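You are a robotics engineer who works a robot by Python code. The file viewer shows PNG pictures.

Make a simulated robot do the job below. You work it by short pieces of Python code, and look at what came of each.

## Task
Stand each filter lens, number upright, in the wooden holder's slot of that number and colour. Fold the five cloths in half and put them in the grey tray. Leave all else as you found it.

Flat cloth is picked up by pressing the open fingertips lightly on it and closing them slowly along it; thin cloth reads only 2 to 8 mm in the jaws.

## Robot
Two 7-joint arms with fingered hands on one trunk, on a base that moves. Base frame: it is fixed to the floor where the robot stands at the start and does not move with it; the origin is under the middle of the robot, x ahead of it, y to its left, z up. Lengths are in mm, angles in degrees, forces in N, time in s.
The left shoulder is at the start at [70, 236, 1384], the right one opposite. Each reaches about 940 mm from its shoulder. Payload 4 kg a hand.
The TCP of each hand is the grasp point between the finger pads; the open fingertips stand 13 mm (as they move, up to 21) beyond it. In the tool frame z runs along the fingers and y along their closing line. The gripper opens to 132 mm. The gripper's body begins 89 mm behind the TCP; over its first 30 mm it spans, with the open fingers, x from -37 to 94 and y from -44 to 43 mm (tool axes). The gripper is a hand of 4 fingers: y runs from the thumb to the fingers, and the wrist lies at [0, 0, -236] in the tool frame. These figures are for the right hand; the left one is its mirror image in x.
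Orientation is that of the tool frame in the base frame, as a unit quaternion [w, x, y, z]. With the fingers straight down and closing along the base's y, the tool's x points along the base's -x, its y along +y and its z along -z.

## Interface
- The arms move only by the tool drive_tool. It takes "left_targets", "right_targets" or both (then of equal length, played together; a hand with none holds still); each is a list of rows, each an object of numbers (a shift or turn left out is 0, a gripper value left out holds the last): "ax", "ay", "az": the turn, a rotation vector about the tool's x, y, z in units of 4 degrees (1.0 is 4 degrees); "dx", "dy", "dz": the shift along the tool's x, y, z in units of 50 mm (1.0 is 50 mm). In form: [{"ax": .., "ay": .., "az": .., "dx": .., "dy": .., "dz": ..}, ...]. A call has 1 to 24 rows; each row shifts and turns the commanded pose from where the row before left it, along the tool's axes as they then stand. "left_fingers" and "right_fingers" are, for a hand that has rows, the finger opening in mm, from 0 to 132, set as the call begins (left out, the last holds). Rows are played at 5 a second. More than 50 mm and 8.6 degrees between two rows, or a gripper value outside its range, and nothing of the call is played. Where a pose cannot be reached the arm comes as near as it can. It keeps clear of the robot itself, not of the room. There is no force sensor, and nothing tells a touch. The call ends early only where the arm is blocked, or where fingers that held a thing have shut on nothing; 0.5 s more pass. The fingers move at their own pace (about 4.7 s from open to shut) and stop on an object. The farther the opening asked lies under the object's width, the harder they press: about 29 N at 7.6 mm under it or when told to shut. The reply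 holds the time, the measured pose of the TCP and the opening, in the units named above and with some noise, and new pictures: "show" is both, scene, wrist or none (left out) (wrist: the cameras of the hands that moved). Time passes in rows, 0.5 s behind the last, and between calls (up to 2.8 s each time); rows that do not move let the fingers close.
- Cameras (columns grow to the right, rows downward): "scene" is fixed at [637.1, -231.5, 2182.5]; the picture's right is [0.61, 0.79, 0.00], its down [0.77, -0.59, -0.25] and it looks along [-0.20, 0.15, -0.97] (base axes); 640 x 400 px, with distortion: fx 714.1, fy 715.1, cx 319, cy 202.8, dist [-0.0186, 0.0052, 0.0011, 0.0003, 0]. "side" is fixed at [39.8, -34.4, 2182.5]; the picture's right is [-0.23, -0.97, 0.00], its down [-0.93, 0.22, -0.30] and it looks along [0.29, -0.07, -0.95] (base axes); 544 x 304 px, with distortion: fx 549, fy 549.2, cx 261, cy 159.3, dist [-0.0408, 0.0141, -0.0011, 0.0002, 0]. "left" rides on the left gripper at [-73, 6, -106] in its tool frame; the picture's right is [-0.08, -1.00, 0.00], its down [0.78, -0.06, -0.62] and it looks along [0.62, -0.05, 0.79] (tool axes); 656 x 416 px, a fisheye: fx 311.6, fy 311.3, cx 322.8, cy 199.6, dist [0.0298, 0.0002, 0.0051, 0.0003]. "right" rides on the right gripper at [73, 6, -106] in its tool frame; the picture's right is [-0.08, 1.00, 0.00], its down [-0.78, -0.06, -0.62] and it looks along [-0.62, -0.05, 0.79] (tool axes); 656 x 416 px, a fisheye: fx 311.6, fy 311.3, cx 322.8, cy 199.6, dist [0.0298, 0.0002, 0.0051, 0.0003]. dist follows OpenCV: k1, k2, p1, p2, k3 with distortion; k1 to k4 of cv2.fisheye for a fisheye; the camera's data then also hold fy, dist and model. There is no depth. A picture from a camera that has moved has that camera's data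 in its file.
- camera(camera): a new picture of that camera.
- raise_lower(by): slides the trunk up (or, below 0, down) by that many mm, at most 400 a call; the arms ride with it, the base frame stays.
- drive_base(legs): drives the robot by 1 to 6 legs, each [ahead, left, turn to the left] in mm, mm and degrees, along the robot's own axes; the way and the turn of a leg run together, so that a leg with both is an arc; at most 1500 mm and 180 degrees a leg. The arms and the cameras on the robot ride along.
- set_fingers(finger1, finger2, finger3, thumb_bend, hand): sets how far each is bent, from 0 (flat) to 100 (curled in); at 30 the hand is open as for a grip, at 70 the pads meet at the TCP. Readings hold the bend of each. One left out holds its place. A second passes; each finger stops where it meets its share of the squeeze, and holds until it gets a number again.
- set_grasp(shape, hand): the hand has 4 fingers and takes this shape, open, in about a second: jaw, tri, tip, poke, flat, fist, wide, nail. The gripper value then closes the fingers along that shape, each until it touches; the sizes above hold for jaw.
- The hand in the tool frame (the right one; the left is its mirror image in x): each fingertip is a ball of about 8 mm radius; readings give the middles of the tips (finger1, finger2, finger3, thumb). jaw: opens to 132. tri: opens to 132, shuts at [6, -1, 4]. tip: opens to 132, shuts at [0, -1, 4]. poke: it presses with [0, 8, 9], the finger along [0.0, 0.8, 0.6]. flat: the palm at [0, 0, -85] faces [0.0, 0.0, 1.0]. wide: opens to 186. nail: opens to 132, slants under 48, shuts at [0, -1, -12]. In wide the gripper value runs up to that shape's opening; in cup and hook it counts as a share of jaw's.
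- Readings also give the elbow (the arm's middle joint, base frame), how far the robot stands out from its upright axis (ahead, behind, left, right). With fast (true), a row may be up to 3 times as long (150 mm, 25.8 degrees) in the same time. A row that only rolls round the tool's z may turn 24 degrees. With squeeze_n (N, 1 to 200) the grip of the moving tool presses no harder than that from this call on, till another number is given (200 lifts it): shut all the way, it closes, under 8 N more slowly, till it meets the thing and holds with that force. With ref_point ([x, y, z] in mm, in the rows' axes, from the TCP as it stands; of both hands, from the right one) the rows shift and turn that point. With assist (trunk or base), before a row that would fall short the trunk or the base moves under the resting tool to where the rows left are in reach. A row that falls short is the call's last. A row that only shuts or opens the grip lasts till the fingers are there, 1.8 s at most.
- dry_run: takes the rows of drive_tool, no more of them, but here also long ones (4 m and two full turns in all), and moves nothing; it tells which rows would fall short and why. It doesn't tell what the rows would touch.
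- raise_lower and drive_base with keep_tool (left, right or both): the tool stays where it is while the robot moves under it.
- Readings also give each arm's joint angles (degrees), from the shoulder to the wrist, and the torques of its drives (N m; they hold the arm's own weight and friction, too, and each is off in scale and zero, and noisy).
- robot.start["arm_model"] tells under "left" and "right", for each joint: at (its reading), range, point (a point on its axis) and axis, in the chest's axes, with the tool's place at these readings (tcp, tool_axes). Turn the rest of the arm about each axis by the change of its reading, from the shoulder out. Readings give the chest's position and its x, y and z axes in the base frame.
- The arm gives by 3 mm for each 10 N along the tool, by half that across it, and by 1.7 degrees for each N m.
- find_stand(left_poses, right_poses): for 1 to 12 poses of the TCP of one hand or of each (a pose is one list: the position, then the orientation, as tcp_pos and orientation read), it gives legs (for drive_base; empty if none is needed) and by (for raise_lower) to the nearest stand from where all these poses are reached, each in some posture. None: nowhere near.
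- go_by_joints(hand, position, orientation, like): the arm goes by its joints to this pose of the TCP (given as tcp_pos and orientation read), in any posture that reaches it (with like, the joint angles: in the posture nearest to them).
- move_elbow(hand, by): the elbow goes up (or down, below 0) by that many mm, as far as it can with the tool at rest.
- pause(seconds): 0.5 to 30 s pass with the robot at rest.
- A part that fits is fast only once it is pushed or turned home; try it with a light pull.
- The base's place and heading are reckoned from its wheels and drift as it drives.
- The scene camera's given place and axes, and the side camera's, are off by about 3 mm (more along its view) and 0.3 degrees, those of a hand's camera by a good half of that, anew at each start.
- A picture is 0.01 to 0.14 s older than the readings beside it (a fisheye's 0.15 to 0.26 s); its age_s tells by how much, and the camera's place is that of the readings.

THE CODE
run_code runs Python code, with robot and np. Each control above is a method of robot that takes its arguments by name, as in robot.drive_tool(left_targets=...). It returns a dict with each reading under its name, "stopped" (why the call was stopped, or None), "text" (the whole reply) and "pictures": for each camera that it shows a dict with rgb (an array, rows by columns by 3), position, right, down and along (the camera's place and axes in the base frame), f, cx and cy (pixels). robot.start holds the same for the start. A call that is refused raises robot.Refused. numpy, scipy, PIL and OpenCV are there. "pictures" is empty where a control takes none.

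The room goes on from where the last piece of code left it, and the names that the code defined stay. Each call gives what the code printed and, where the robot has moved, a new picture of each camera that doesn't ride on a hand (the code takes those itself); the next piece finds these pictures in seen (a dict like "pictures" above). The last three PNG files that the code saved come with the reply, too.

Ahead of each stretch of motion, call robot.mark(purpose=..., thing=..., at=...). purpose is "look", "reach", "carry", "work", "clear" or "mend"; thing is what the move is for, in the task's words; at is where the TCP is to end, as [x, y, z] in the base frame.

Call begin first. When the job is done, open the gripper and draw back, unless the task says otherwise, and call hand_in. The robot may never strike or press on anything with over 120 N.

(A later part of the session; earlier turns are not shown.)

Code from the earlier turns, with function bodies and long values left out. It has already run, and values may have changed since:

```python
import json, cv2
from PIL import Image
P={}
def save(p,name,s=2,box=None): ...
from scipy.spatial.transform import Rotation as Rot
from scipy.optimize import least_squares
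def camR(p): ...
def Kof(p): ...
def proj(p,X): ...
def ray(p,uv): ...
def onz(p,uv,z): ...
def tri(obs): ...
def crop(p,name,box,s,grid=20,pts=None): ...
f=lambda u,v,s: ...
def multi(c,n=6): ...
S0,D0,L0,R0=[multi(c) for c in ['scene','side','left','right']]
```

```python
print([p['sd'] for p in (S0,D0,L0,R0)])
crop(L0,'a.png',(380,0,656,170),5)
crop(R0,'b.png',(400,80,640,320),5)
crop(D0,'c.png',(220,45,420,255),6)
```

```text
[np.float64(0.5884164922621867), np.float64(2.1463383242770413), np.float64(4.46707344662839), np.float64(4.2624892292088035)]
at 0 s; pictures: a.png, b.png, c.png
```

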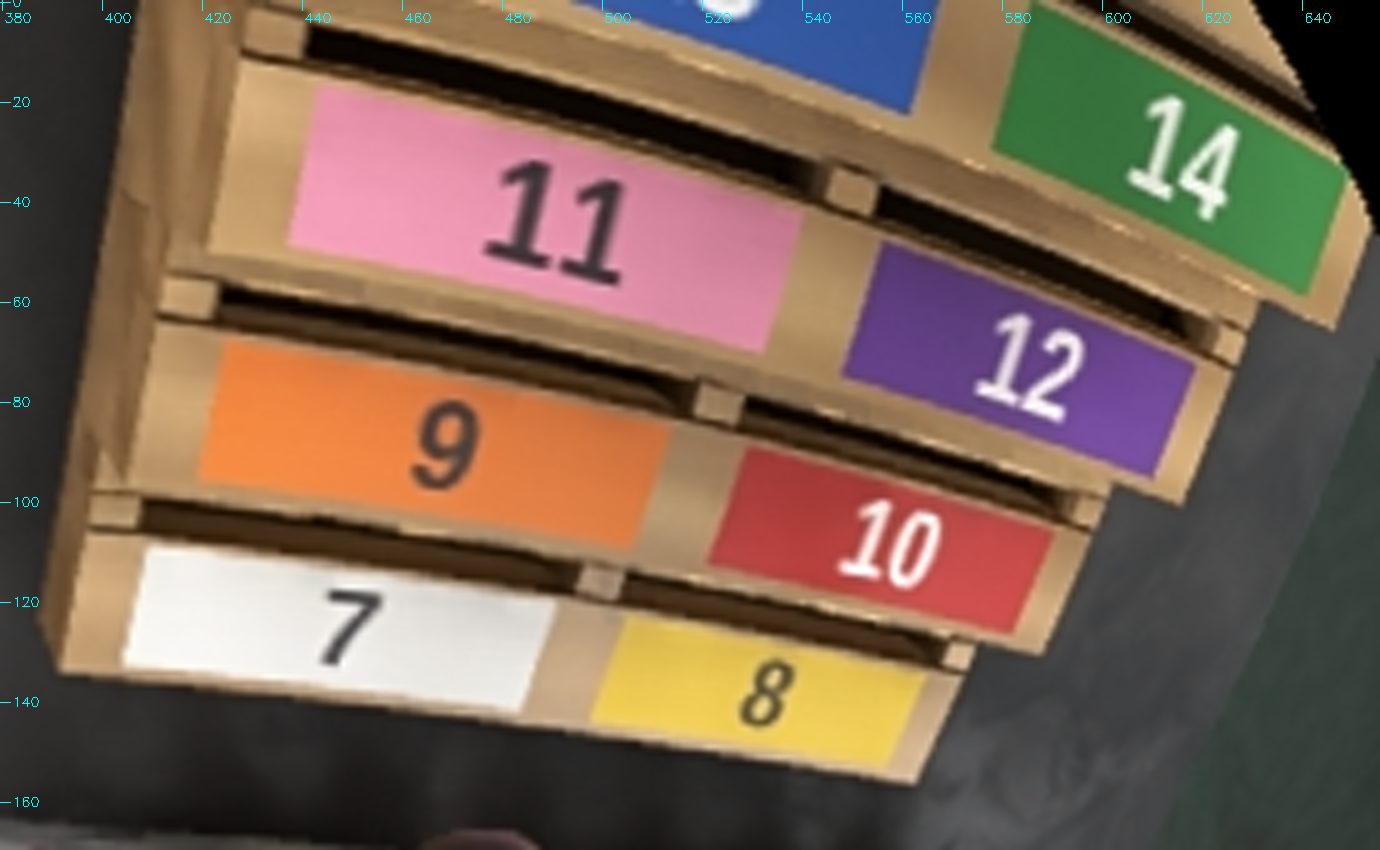

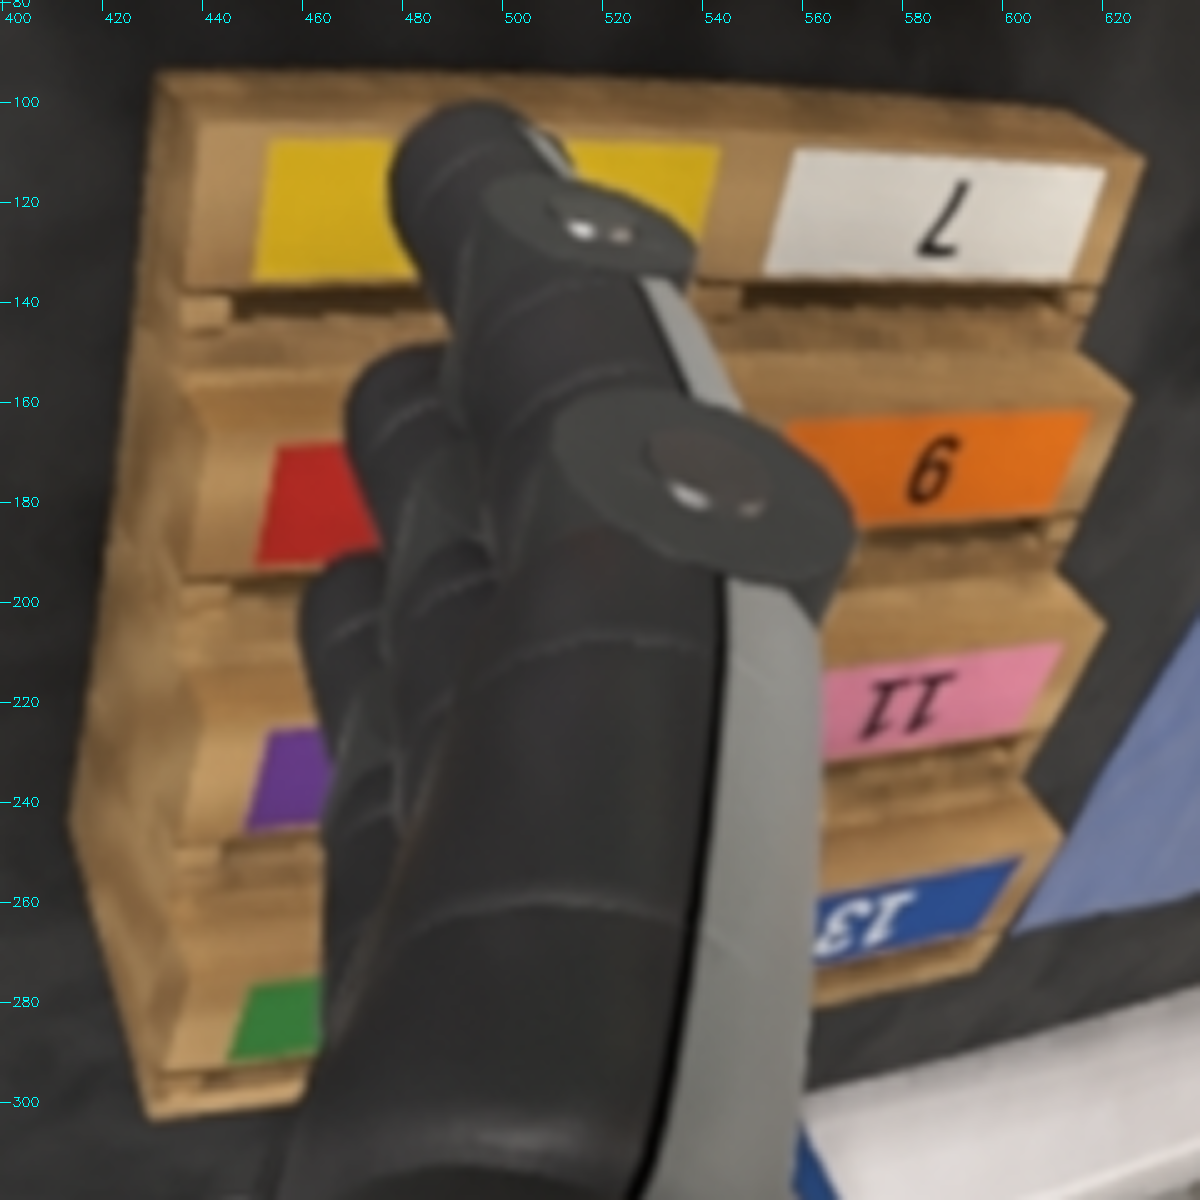

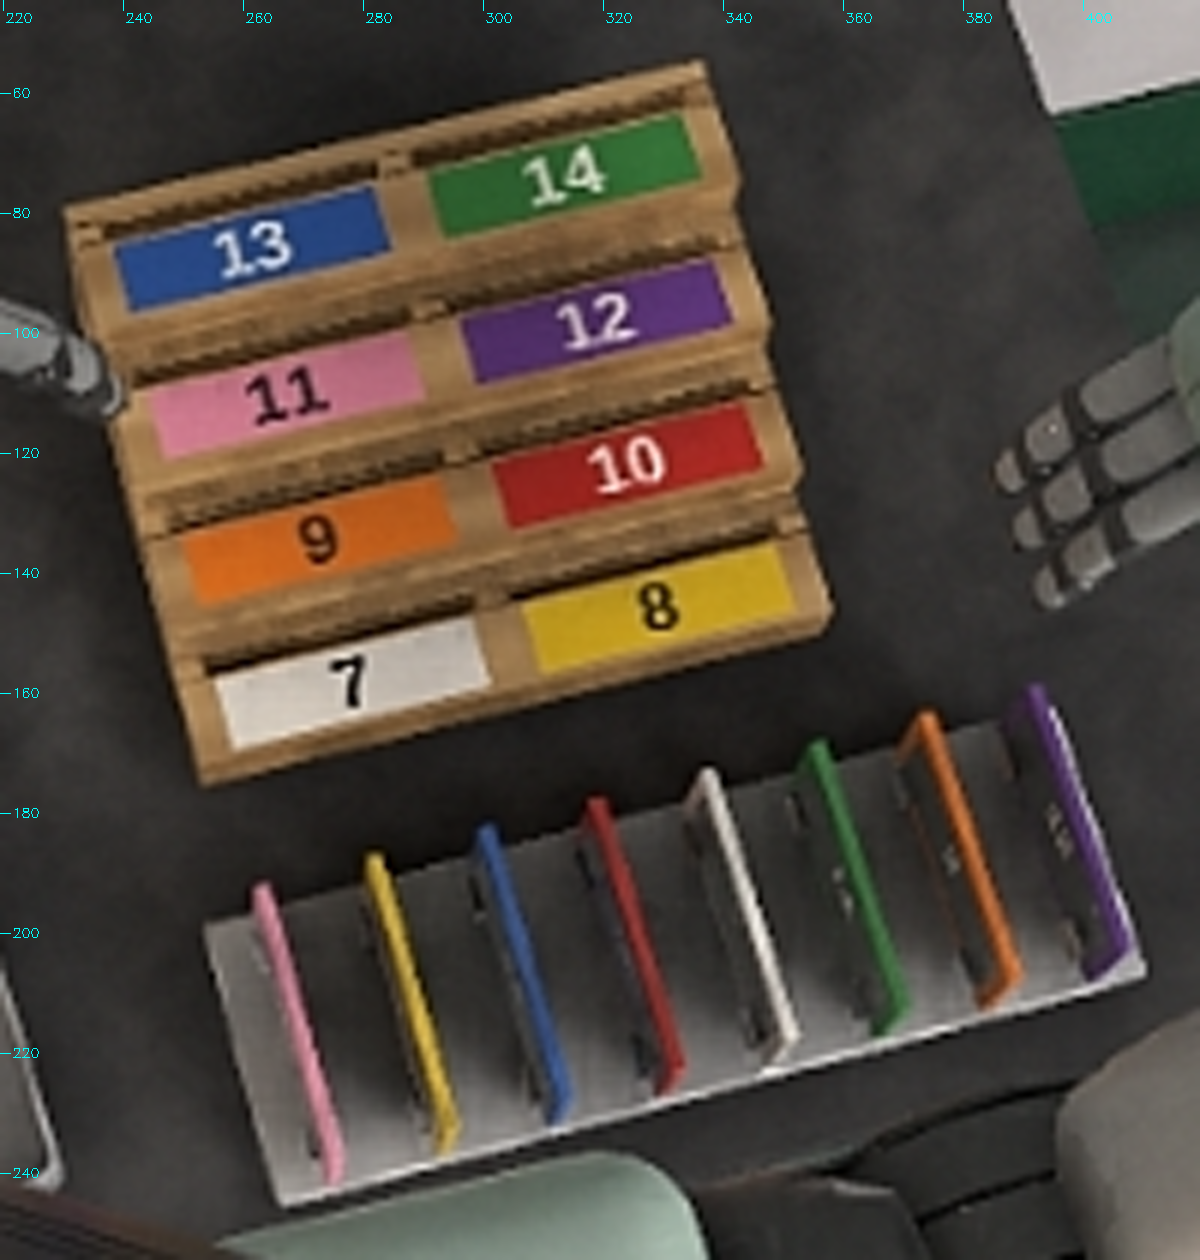

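```python
def cv(box,s,d): return {k:np.array([box[0]+(x+.5)/s-.5,box[1]+(y+.5)/s-.5]) for k,(x,y) in d.items()}
def lab(n,**k): return {(n,a):b for a,b in k.items()}
oL=cv((380,0),5,{**lab(7,TL=(144,545),TR=(557,602),BR=(521,712),BL=(122,665)),**lab(8,TL=(624,615),TR=(926,676),BR=(889,767),BL=(589,720)),
**lab(9,TL=(224,338),TR=(670,428),BR=(633,550),BL=(197,479)),**lab(10,TL=(747,447),TR=(1054,532),BR=(1014,634),BL=(708,563)),
**lab(11,TL=(317,84),TR=(803,215),BR=(760,354),BL=(287,245)),**lab(12,TL=(882,241),TR=(1196,366),BR=(1154,477),BL=(841,376)),**lab(13,BR=(909,116)),**lab(14,BL=(991,151),BR=(1307,296),TR=(1347,175))})
oR=cv((400,80),5,{**lab(8,BR=(269,139),TR=(253,279),BL=(721,146)),**lab(7,BR=(795,149),BL=(1106,169),TL=(1070,279),TR=(763,274)),**lab(10,BR=(277,445),TR=(256,565)),**lab(9,BL=(1093,409),TL=(1057,516)),
**lab(12,BR=(268,731),TR=(246,831)),**lab(11,BL=(1064,641),TL=(1027,729)),**lab(14,BR=(249,983),TR=(228,1062)),**lab(13,BL=(1022,857),TL=(982,931))})
oD=cv((220,45),6,{**lab(13,TL=(113,246),TR=(374,185),BR=(393,249),BL=(129,313)),**lab(14,TL=(427,173),TR=(683,113),BR=(703,176),BL=(445,238)),
**lab(11,TL=(147,393),TR=(407,332),BR=(425,395),BL=(163,459)),**lab(12,TL=(460,319),TR=(715,259),BR=(735,321),BL=(477,385)),
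**lab(9,TL=(181,539),TR=(440,476),BR=(459,541),BL=(198,606)),**lab(10,TL=(492,464),TR=(745,403),BR=(764,466),BL=(510,529)),
**lab(7,TL=(215,681),TR=(473,618),BR=(492,683),BL=(233,749)),**lab(8,TL=(523,607),TR=(777,545),BR=(796,608),BL=(541,673))})
oS=cv((80,150),5,{**lab(7,BL=(1084,465),TL=(1133,526),TR=(895,712),BR=(846,650)),**lab(8,BL=(799,686),TL=(848,749),TR=(603,940),BR=(554,877)),
**lab(9,BL=(1177,571),TL=(1227,636),TR=(985,826),BR=(935,762)),**lab(10,BL=(886,801),TL=(935,866),TR=(686,1063),BR=(636,997)),
**lab(11,BL=(1276,685),TL=(1327,751),TR=(1079,948),BR=(1027,881)),**lab(12,BL=(976,922),TL=(1028,990),TR=(773,1195),BR=(722,1125)),
**lab(13,BL=(1380,803),TL=(1433,874),TR=(1179,1078),BR=(1126,1008)),**lab(14,BL=(1075,1050),TL=(1127,1121))})
def adj(p,c):
    q=dict(p); R=Rot.from_rotvec(np.radians(c[3:6])).as_matrix()
    q['position']=p['position']+c[:3]
    for k in('right','down','along'): q[k]=R@p[k]
    return q
# holder frame: origin at the front labels' centre line, middle of the columns, on the first step's top
def H2W(h,X):
    a=np.radians(h[3]); R=np.array([[np.cos(a),-np.sin(a),0],[np.sin(a),np.cos(a),0],[0,0,1]])
    return np.array(X)@R.T+h[:3]
def labpt(h,n,c):
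    t=(n-7)//2; s=1 if n%2 else -1
    return H2W(h,[t*h[4]+(h[7]/2 if c[0]=='T' else -h[7]/2), s*h[6]/2+(h[8]/2 if c[1]=='L' else -h[8]/2), t*h[5]])
cams=[S0,D0,L0,R0]; obs=[oS,oD,oL,oR]
sig=np.array([[3,3,5,.3,.3,.3],[3,3,5,.3,.3,.3],[3,3,3,.35,.35,.35],[3,3,3,.35,.35,.35]])
def res(x):
    h=x[:9]; r=[]
    for i in range(4):
        c=x[9+6*i:15+6*i]; q=adj(cams[i],c)
        for (n,k),uv in obs[i].items(): r+=list((proj(q,labpt(h,n,k))[0]-uv)/.35)
        r+=list(c/sig[i])
    return np.array(r)
s=least_squares(res,np.r_[420,-235,878,0,50,18,128,28,108,np.zeros(24)])
np.set_printoptions(precision=2)
print(s.x[:9]);print(s.x[9:].reshape(4,6));print(np.std(s.fun)*.35, np.sqrt(np.diag(np.linalg.inv(s.jac.T@s.jac)))[:9])
h0=s.x[:9]; CC=s.x[9:].reshape(4,6)
S1,D1,L1,R1=[adj(cams[i],CC[i]) for i in range(4)]
def W2H(h,X):
    a=np.radians(h[3]); R=np.array([[np.cos(a),-np.sin(a),0],[np.sin(a),np.cos(a),0],[0,0,1]])
    return (np.array(X)-h[:3])@R
def c2(box,s,x,y): return np.array([box[0]+(x+.5)/s-.5,box[1]+(y+.5)/s-.5])
# slot details on the step tops
for nm,t,(x,y) in [('t0 near gap L',0,(88,527)),('t0 block nr',0,(137,530)),('t0 block fr',0,(141,497)),('t0 mid nl',0,(577,593)),('t0 mid nr',0,(620,599)),('t0 mid fr',0,(625,570)),('t0 r nl',0,(942,664)),
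   ('t2 block nl',2,(243,50)),('t2 block nr',2,(300,58)),('t2 block fr',2,(306,15)),('t2 mid nl',2,(823,201)),('t2 mid nr',2,(872,216)),('t2 mid fr',2,(880,178)),('t2 mid fl',2,(832,165)),('t2 r nl',2,(1210,352)),('t0 front L',0,(59,671)),('t0 front R',0,(918,785))]:
    X=W2H(h0,onz(L1,c2((380,0),5,x,y),h0[2]+t*h0[5])); print(nm,X-[t*h0[4],0,0])
cS=lambda x,y:c2((80,150),5,x,y); cD=lambda x,y:c2((220,45),6,x,y); cL=lambda x,y:c2((340,140),6,x,y); cR=lambda x,y:c2((330,0),5,x,y)
print('pink far top',tri([(S1,cS(975,293)),(D1,cD(262,884)),(L1,cL(326,329))]))
print('pink near top',tri([(S1,cS(790,63)),(D1,cD(334,1166)),(L1,cL(236,699))]))
print('yellow far top',tri([(S1,cS(876,370)),(D1,cD(374,854)),(L1,cL(537,340)),(R1,cR(1542,349))]))
print('green far top',tri([(S1,cS(468,696)),(D1,cD(818,741)),(L1,cL(1213,379)),(R1,cR(826,262))]))
print('orange far top',tri([(S1,cS(364,775)),(D1,cD(926,712)),(L1,cL(1343,388)),(R1,cR(568,255))]))
print('orange near top',tri([(S1,cS(179,527)),(D1,cD(1014,980)),(L1,cL(1157,697))]))
print('purple far top',tri([(D1,cD(1036,686)),(L1,cL(1457,395)),(R1,cR(281,255))]))
print('purple near top',tri([(S1,cS(73,605)),(D1,cD(1127,945)),(L1,cL(1269,694))]))
print('orange far bottom',tri([(S1,cS(393,787)),(L1,cL(1239,260))]))
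print('rack corner',tri([(S1,cS(1041,297)),(D1,cD(204,925)),(L1,cL(178,165))]))
print('blue cloth corner',tri([(S1,f(1282,364,2.5)),(D1,f(223,529,3)),(L1,f(133,96,2))]))
```

```text
[ 427.2  -236.43  879.47    0.83   56.01   24.12  132.5    30.19  110.37]
[[-0.96 -0.73  1.7  -0.23 -0.12  0.06]
 [ 0.32 -0.11 -2.07  0.06 -0.04 -0.18]
 [ 2.09  0.4   0.62  0.13  0.31  0.38]
 [-1.45  0.43 -0.49  0.03  0.77  0.01]]
0.2857147777010455 [2.16 1.91 2.79 0.16 0.21 0.21 0.47 0.15 0.4 ]
t0 near gap L [ 18.41 136.18   0.  ]
t0 block nr [ 19.03 124.54   0.  ]
t0 block fr [ 27.15 125.15   0.  ]
t0 mid nl [19.19  6.02  0.  ]
t0 mid nr [19.62 -7.24  0.  ]
t0 mid fr [27.54 -5.79  0.  ]
t0 r nl [  19.68 -125.61    0.  ]
t2 block nl [ 18.94 136.19  48.24]
t2 block nr [ 19.51 125.43  48.24]
t2 block fr [ 27.5  125.69  48.24]
t2 mid nl [19.18  6.99 48.24]
t2 mid nr [19.57 -6.61 48.24]
t2 mid fr [27.75 -5.89 48.24]
t2 mid fl [26.91  7.2  48.24]
t2 r nl [  19.51 -124.58   48.24]
t0 front L [-18.82 136.5    0.  ]
t0 front R [ -19.26 -137.99    0.  ]
pink far top (array([ 342.42, -111.01,  914.96]), [array([0.5, 0.2]), array([-0. ,  0.4]), array([0.6, 0.3])])
pink near top (array([ 228.53, -113.39,  913.31]), [array([ 0.1, -0. ]), array([ 0.5, -0.2]), array([-0.8,  0.1])])
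yellow far top (array([ 344.01, -156.81,  915.97]), [array([0.6, 0.3]), array([-0.1,  0.3]), array([0.7, 0.5]), array([-0. , -0.5])])
green far top (array([ 348.67, -341.63,  914.85]), [array([ 0.3, -0.8]), array([-0.1, -0.1]), array([ 0.7, -0.3]), array([-0.7, -0.5])])
orange far top (array([ 349.82, -387.44,  915.38]), [array([ 0.1, -0.4]), array([ 0., -0.]), array([ 0.5, -0.4]), array([ 0. , -0.7])])
orange near top (array([ 236.41, -390.07,  916.01]), [array([ 0.4, -0.2]), array([ 0.5, -0.2]), array([-0.4,  0. ])])
purple far top (array([ 350.17, -433.7 ,  914.97]), [array([-0.1, -0.1]), array([ 0.2, -0.2]), array([-0., -1.])])
purple near top (array([ 237.96, -436.04,  917.32]), [array([0.5, 0.2]), array([0.2, 0.4]), array([0.2, 0.2])])
orange far bottom (array([ 348.02, -389.03,  858.8 ]), [array([0.1, 0.1]), array([-0.1,  0.2])])
rack corner (array([345.05, -86.75, 859.19]), [array([ 0.2, -0.2]), array([-0.2,  0.2]), array([ 0.8, -0.1])])
blue cloth corner (array([509.36, 340.37, 849.73]), [array([-0.5,  0.3]), array([0. , 0.4]), array([-1. , -0.5])])
at 0 s; pictures: none, as the robot has not moved
```

```python
TZ=849.
def ortho(p,xr,yr,z,s=1.0):
    xs=np.arange(xr[1],xr[0],-1/s); ys=np.arange(yr[1],yr[0],-1/s)
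    X,Y=np.meshgrid(xs,ys,indexing='ij'); W=np.c_[X.ravel(),Y.ravel(),np.full(X.size,z)]
    uv=proj(p,W).astype(np.float32); back=((W-p['position'])@p['along'])<0.15*np.linalg.norm(W-p['position'],axis=1); uv[back]=-10
    return cv2.remap(p['rgb'],uv[:,0].reshape(X.shape),uv[:,1].reshape(X.shape),cv2.INTER_CUBIC)
def osave(im,xr,yr,s,name,g=100):
    im=im.copy()
    for x in range(int(np.ceil(xr[0]/g)*g),int(xr[1]),g):
        v=int((xr[1]-x)*s); cv2.line(im,(0,v),(12,v),(0,255,255),1); cv2.putText(im,str(x),(14,v+4),0,.45,(0,255,255),1)
        for y in range(int(np.ceil(yr[0]/g)*g),int(yr[1]),g):
            u=int((yr[1]-y)*s); cv2.drawMarker(im,(u,v),(0,255,255),cv2.MARKER_CROSS,7,1)
    for y in range(int(np.ceil(yr[0]/g)*g),int(yr[1]),g):
        u=int((yr[1]-y)*s); cv2.putText(im,str(y),(u-12,14),0,.45,(0,255,255),1)
    Image.fromarray(im).save(name)
xr=(100,1050);yr=(-550,1150)
osave(ortho(S1,xr,yr,TZ,.9),xr,yr,.9,'a.png');osave(ortho(D1,xr,yr,TZ,.9),xr,yr,.9,'b.png');osave(ortho(L1,xr,yr,TZ,.9),xr,yr,.9,'c.png')
print('tray',tri([(S1,f(1232,293,2.5)),(D1,f(229,586,3)),(L1,f(126,200,2))]),tri([(S1,f(733,364,2.5)),(D1,f(690,724,3)),(L1,f(614,455,2))]))
```

```text
tray (array([446.67, 330.91, 889.44]), [array([-0.4,  0.4]), array([0.1, 0.4]), array([-0.9, -0.2])]) (array([254.23,  -7.4 , 885.73]), [array([-0.9, -1. ]), array([-0.3, -0.5]), array([ 0.1, -0.9])])
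at 0 s; pictures: a.png, b.png, c.png
```

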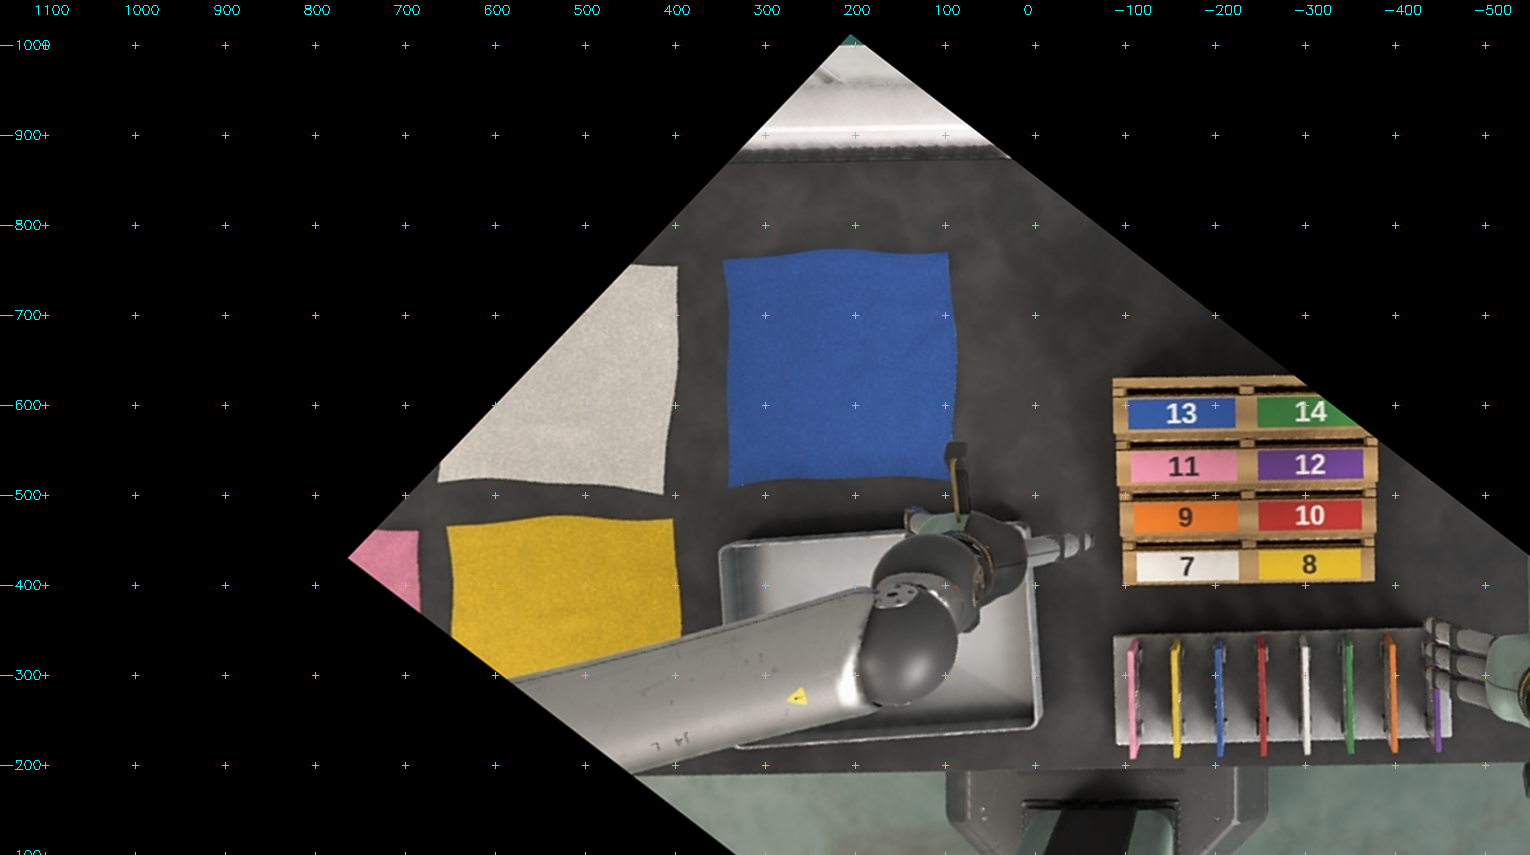

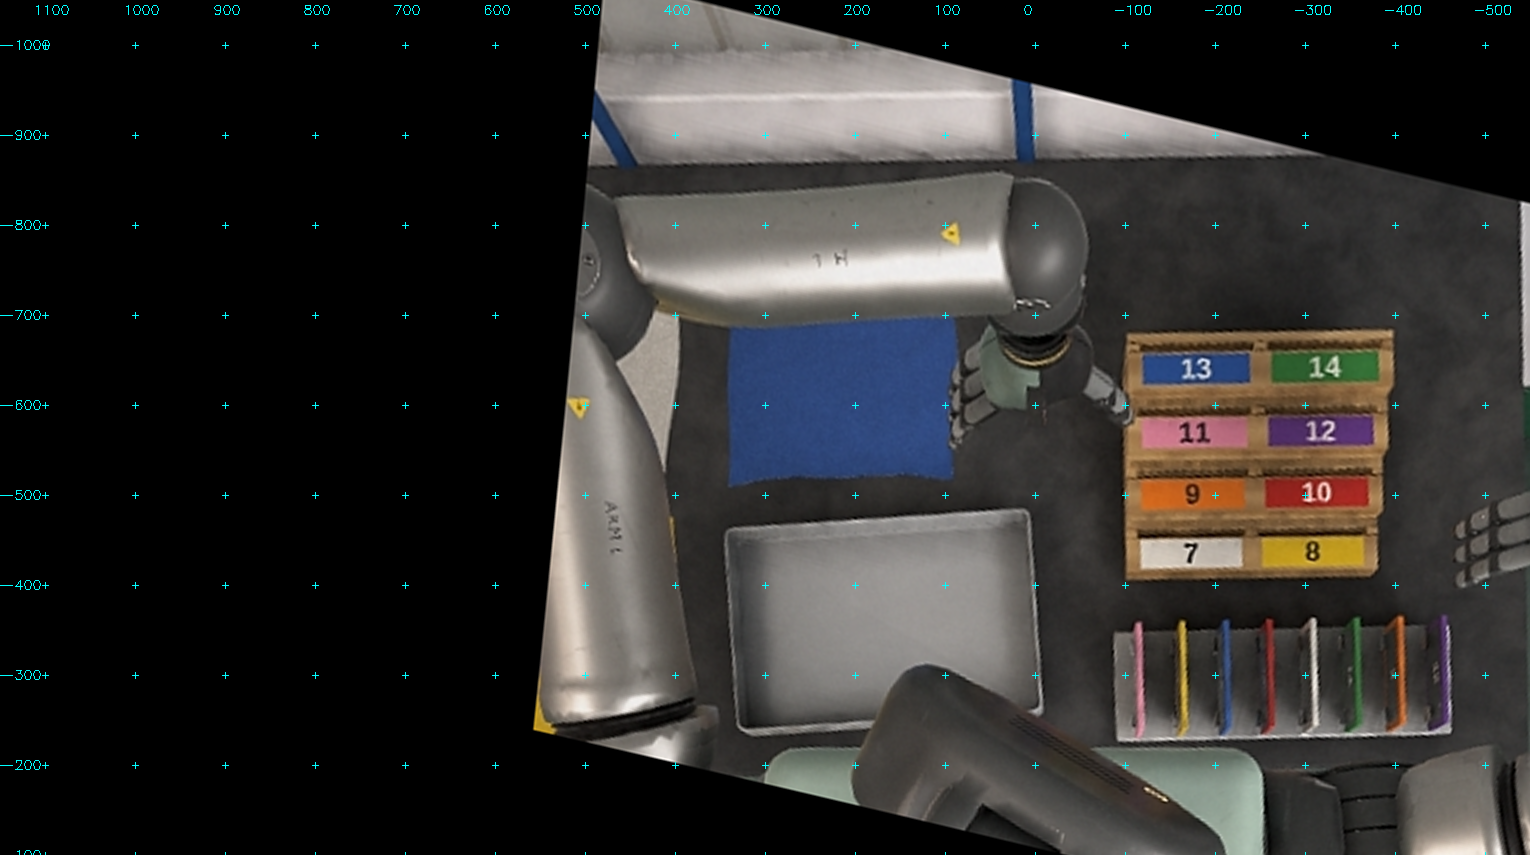

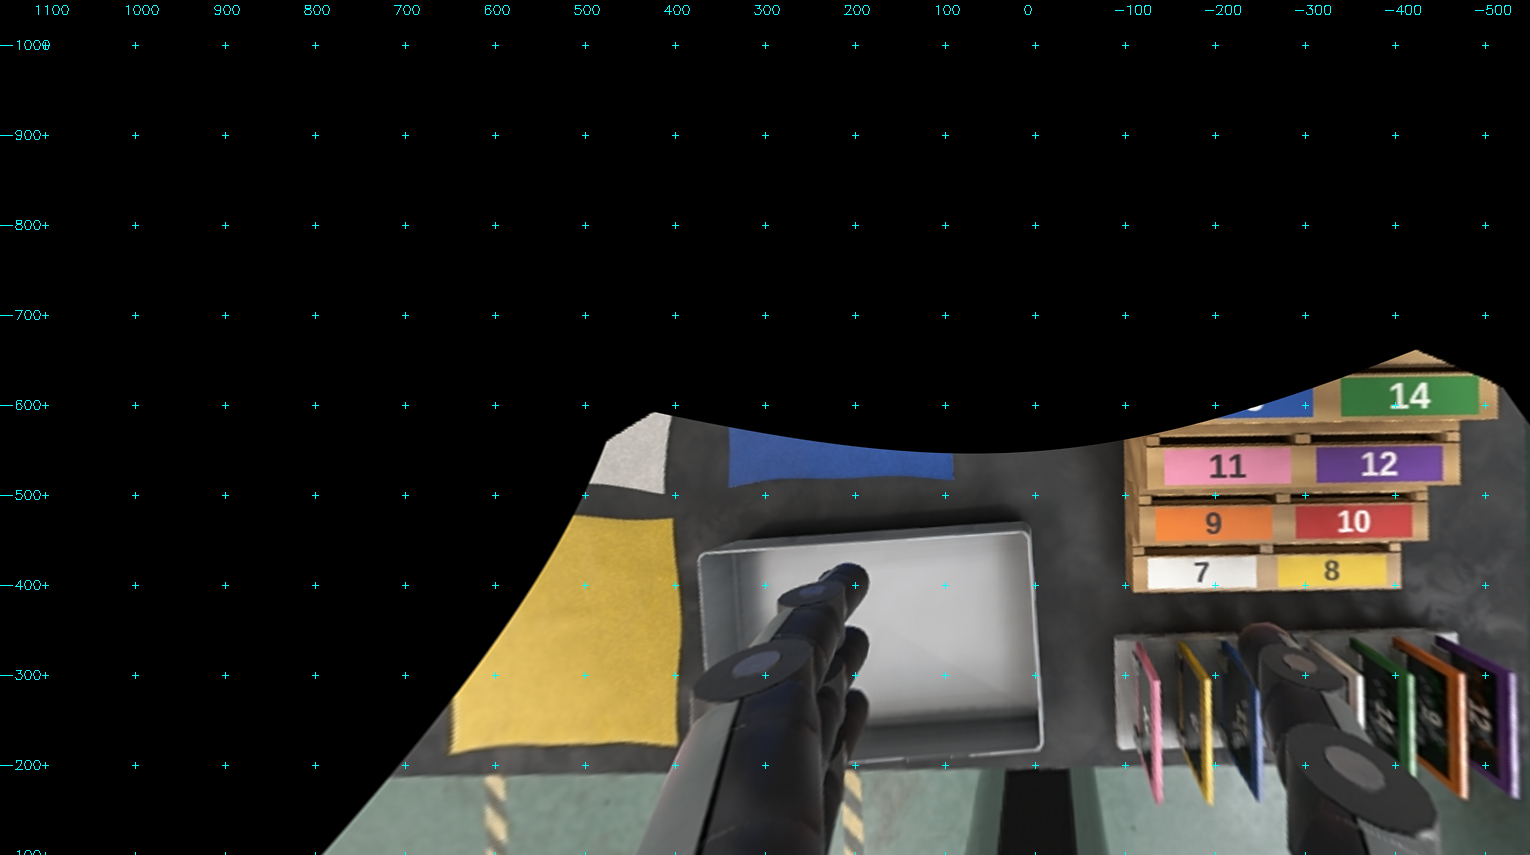

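```python
from scipy.spatial.transform import Slerp
from scipy.interpolate import PchipInterpolator
def q2R(q): return Rot.from_quat([q[1],q[2],q[3],q[0]]).as_matrix()
def R2q(R):
    q=Rot.from_matrix(R).as_quat(); return [q[3],q[0],q[1],q[2]]
def Rz(a): return Rot.from_euler('z',a,degrees=True).as_matrix()
def Ry(a): return Rot.from_euler('y',a,degrees=True).as_matrix()
def Rx(a): return Rot.from_euler('x',a,degrees=True).as_matrix()
def Rd(yaw): return Rz(yaw)@np.diag([-1.,1,-1])
last=dict(robot.start)
def meas(h,r=None):
    r=r or last; return np.array(r[h+'_tcp_pos'],float),q2R(r[h+'_orientation'])
cmd={h:meas(h) for h in('left','right')}
def torows(start,poses):
    p,R=start; rows=[]
    for p2,R2 in poses:
        d=R.T@(p2-p)/50; a=np.degrees(Rot.from_matrix(R.T@R2).as_rotvec())/4
        rows.append(dict(dx=float(d[0]),dy=float(d[1]),dz=float(d[2]),ax=float(a[0]),ay=float(a[1]),az=float(a[2]))); p,R=p2,R2
    return rows
def dense(start,wps,vmax,wmax,blend=25):
    # polyline with rounded corners; returns positions, rotation vectors (from start), and cost in rows
    Ps=[start[0]]+[np.array(w[0],float) for w in wps]; Rs=[start[1]]+[w[1] for w in wps]
    V=[np.r_[p,np.degrees(Rot.from_matrix(R@start[1].T).as_rotvec())] for p,R in zip(Ps,Rs)]
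    out=[V[0]]
    for i in range(1,len(V)):
        if i<len(V)-1:
            a,b=V[i-1]-V[i],V[i+1]-V[i]
            ka=min(.5,blend/max(np.linalg.norm(a[:3]),1e-6)); kb=min(.5,blend/max(np.linalg.norm(b[:3]),1e-6))
            A,B=V[i]+a*ka,V[i]+b*kb
            o=out[-1]; out+=[o+(A-o)*t for t in np.linspace(0,1,30)[1:]]
            out+=[(1-t)**2*A+2*t*(1-t)*V[i]+t*t*B for t in np.linspace(0,1,20)[1:]]
        else:
            o=out[-1]; out+=[o+(V[i]-o)*t for t in np.linspace(0,1,30)[1:]]
    out=np.array(out); d=np.diff(out,axis=0)
    c=np.r_[0,np.cumsum(np.maximum(np.linalg.norm(d[:,:3],axis=1)/vmax,np.linalg.norm(d[:,3:],axis=1)/wmax)+1e-9)]
    return out,c
def sample(start,out,c,n,ease=True):
    w=np.ones(n)
    if ease and n>=3: w[0]=w[-1]=.45
    if ease and n>=7: w[1]=w[-2]=.85; w[0]=w[-1]=.4
    s=np.cumsum(w)/w.sum()*c[-1]
    V=np.array([np.interp(s,c,out[:,k]) for k in range(6)]).T
    return [(v[:3],Rot.from_rotvec(np.radians(v[3:])).as_matrix()@start[1]) for v in V]
def plan(wp,vmax=42,wmax=8.2,blend=25,n=None):
    D={h:dense(cmd[h],w,vmax,wmax,blend) for h,w in wp.items()}
    cm=max(c[-1] for o,c in D.values())
    if n is None: n=int(np.ceil(cm+(1.55 if cm>4 else 1.15))) if cm>.5 else 1
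    return {h:sample(cmd[h],*D[h],n) for h in wp}
def report(r,hands):
    for h in hands:
        p,R=meas(h,r); e=np.degrees(Rot.from_matrix(R@cmd[h][1].T).as_rotvec())
        print(h,'t',r.get('time_s'),'pos',p,'err',p-cmd[h][0],e,'w',r[h+'_gripper_width'],'J',r[h+'_joint angles'])
    if r['stopped']: print('STOPPED',r['stopped'])
def play(poses,fingers={},quiet=False,**kw):
    global last
    n=len(next(iter(poses.values())))
    for i in range(0,n,24):
        a={}
        for h,ps in poses.items():
            a[h+'_targets']=torows(cmd[h],ps[i:i+24])
            if h in fingers and i==0: a[h+'_fingers']=fingers[h]
        r=robot.drive_tool(**a,**kw); last=r
        for h,ps in poses.items(): cmd[h]=ps[i:i+24][-1]
        if r['stopped']: break
    if not quiet or r['stopped']: report(r,poses.keys())
    return r
def go(fingers={},vmax=42,wmax=8.2,blend=25,n=None,kw={},quiet=False,**wp):
    return play(plan(wp,vmax,wmax,blend,n),fingers,quiet,**kw)
def dry(vmax=42,wmax=8.2,**wp):
    ps=plan(wp,vmax,wmax); r=robot.dry_run(**{h+'_targets':torows(cmd[h],p) for h,p in ps.items()}); print(len(next(iter(ps.values()))),r['text'])
order=['pink','yellow','blue','red','white','green','orange','purple']; num=dict(white=7,yellow=8,orange=9,red=10,pink=11,purple=12,blue=13,green=14)
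LP={c:np.array([285.5+i*8.6/7,-112.2-i*46.1,915.]) for i,c in enumerate(order)}; RY=1.4
dry(right=[(LP['white']+[0,0,45],Rd(RY))],left=[([533,70,1095],Rd(90))])
```

```text
13 every row is in reach
left fingertips at the last pose, as now bent (base frame): [[458.0, 94.0, 1091.0], [458.0, 71.0, 1091.0], [458.0, 48.0, 1091.0], [608.0, 71.0, 1092.0]]
right fingertips at the last pose, as now bent (base frame): [[264.0, -222.0, 956.0], [287.0, -222.0, 956.0], [310.0, -221.0, 956.0], [291.0, -371.0, 957.0]]
at 0 s; pictures: scene, side
```

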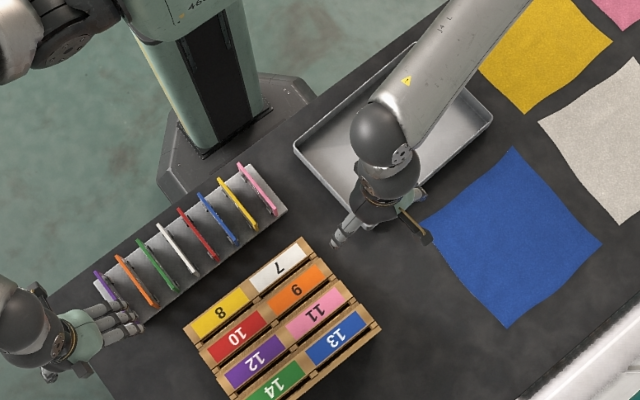

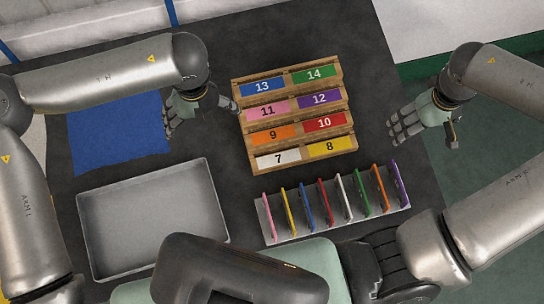

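```python
robot.mark(purpose='reach',thing='white filter lens 7',at=list(LP['white']+[0,0,-3]))
r=go(right=[(LP['white']+[0,0,45],Rd(RY))],left=[([533,70,1095],Rd(90))],fingers={'right':32})
print(r['text'])
R2=multi('right'); L2=multi('left')
pts=[]
for c in order:
    for sx in(-57,57): pts.append(LP[c]+Rz(RY)@[sx,0,0])
crop(R2,'a.png',(0,0,656,416),2,grid=50,pts=proj(R2,pts)); crop(L2,'b.png',(0,0,656,416),2,grid=50)
```

```text
right t 3.7 pos [ 289.5 -296.3  960.5] err [-0.91  0.3   0.5 ] [ 0.   -0.11 -0.25] w 31.0 J [-58.2, 130.8, 16.5, 141.7, -41.4, -20.0, 68.6]
left t 3.7 pos [ 532.1   70.3 1095.5] err [-0.9  0.3  0.5] [-0.08  0.24  0.  ] w 131.8 J [111.1, 17.3, -115.0, 96.6, -69.2, 18.0, -11.8]
time_s: 3.7
left_tcp_pos: [532.1, 70.3, 1095.5]
left_orientation: [-0.002, -0.707, 0.707, 0.001]
left_gripper_width: 131.8
left_shape: jaw
left_bend: [30.0, 30.0, 30.0, 30.0]
left_fingertips: [[-22.7, 73.8, 4.9], [0.1, 75.0, 5.2], [23.5, 73.8, 5.4], [-0.6, -76.0, 3.8]]
left_joint angles: [111.1, 17.3, -115.0, 96.6, -69.2, 18.0, -11.8]
left_joint torques: [25.02, 3.2, 5.79, -3.45, -0.09, 0.07, 0.25]
left_elbow: [391.8, 312.1, 1493.0]
right_tcp_pos: [289.5, -296.3, 960.5]
right_orientation: [0.001, -0.01, 1.0, 0.0]
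right_gripper_width: 31.0
right_shape: jaw
right_bend: [60.0, 60.0, 60.0, 61.0]
right_fingertips: [[22.9, 24.2, 5.5], [0.2, 23.7, 5.2], [-23.1, 24.2, 5.3], [0.4, -25.6, 3.7]]
right_joint angles: [-58.2, 130.8, 16.5, 141.7, -41.4, -20.0, 68.6]
right_joint torques: [10.58, 4.75, 3.85, 2.93, -0.02, -0.16, 0.23]
right_elbow: [284.1, -493.0, 1481.0]
left joints allow a turn about the tool's z of: [170.0, -190.0]
right joints allow a turn about the tool's z of: [100.0, -240.0]
trunk travel left (down, up): [-863.0, 77.0]
robot x, y, heading: [-1.1, -0.6, -0.2]
stands out: [620.0, 290.0, 380.0, 580.0]
chest position: [4.9, -1.4, 1382.8]
chest axes: [[1.0, 0.0001, -0.0034], [0.0, 1.0, 0.001], [0.0034, -0.001, 1.0]]
at 4 s; pictures: scene, side, a.png, b.png
```

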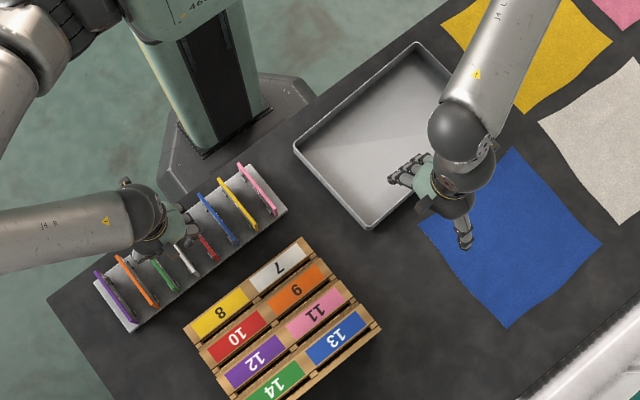

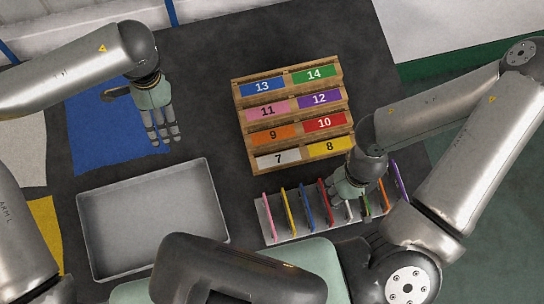

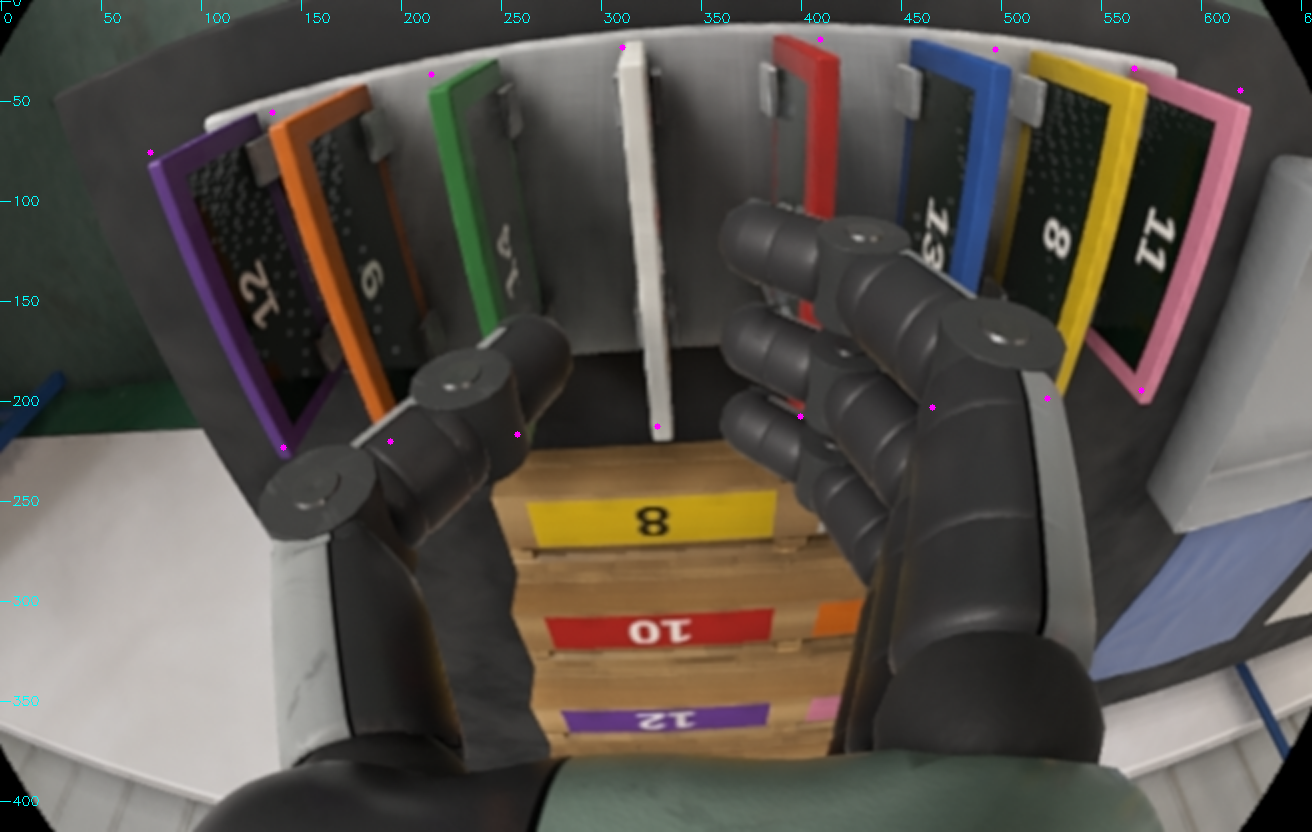

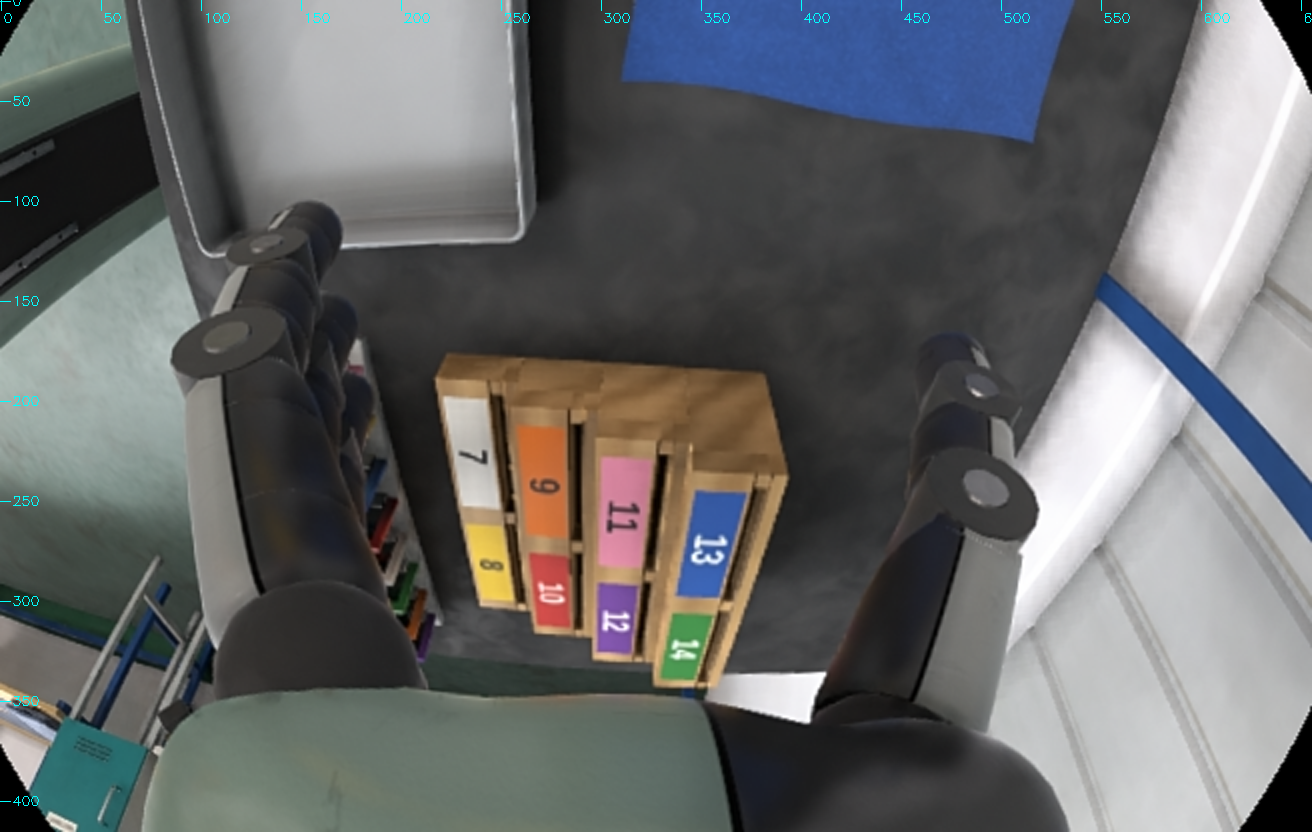

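```python
crop(R2,'a.png',(60,0,350,240),5,grid=20); crop(R2,'b.png',(340,0,640,240),5,grid=20); crop(R2,'c.png',(230,200,450,390),6,grid=20)
```

```text
at 4 s; pictures: a.png, b.png, c.png
```

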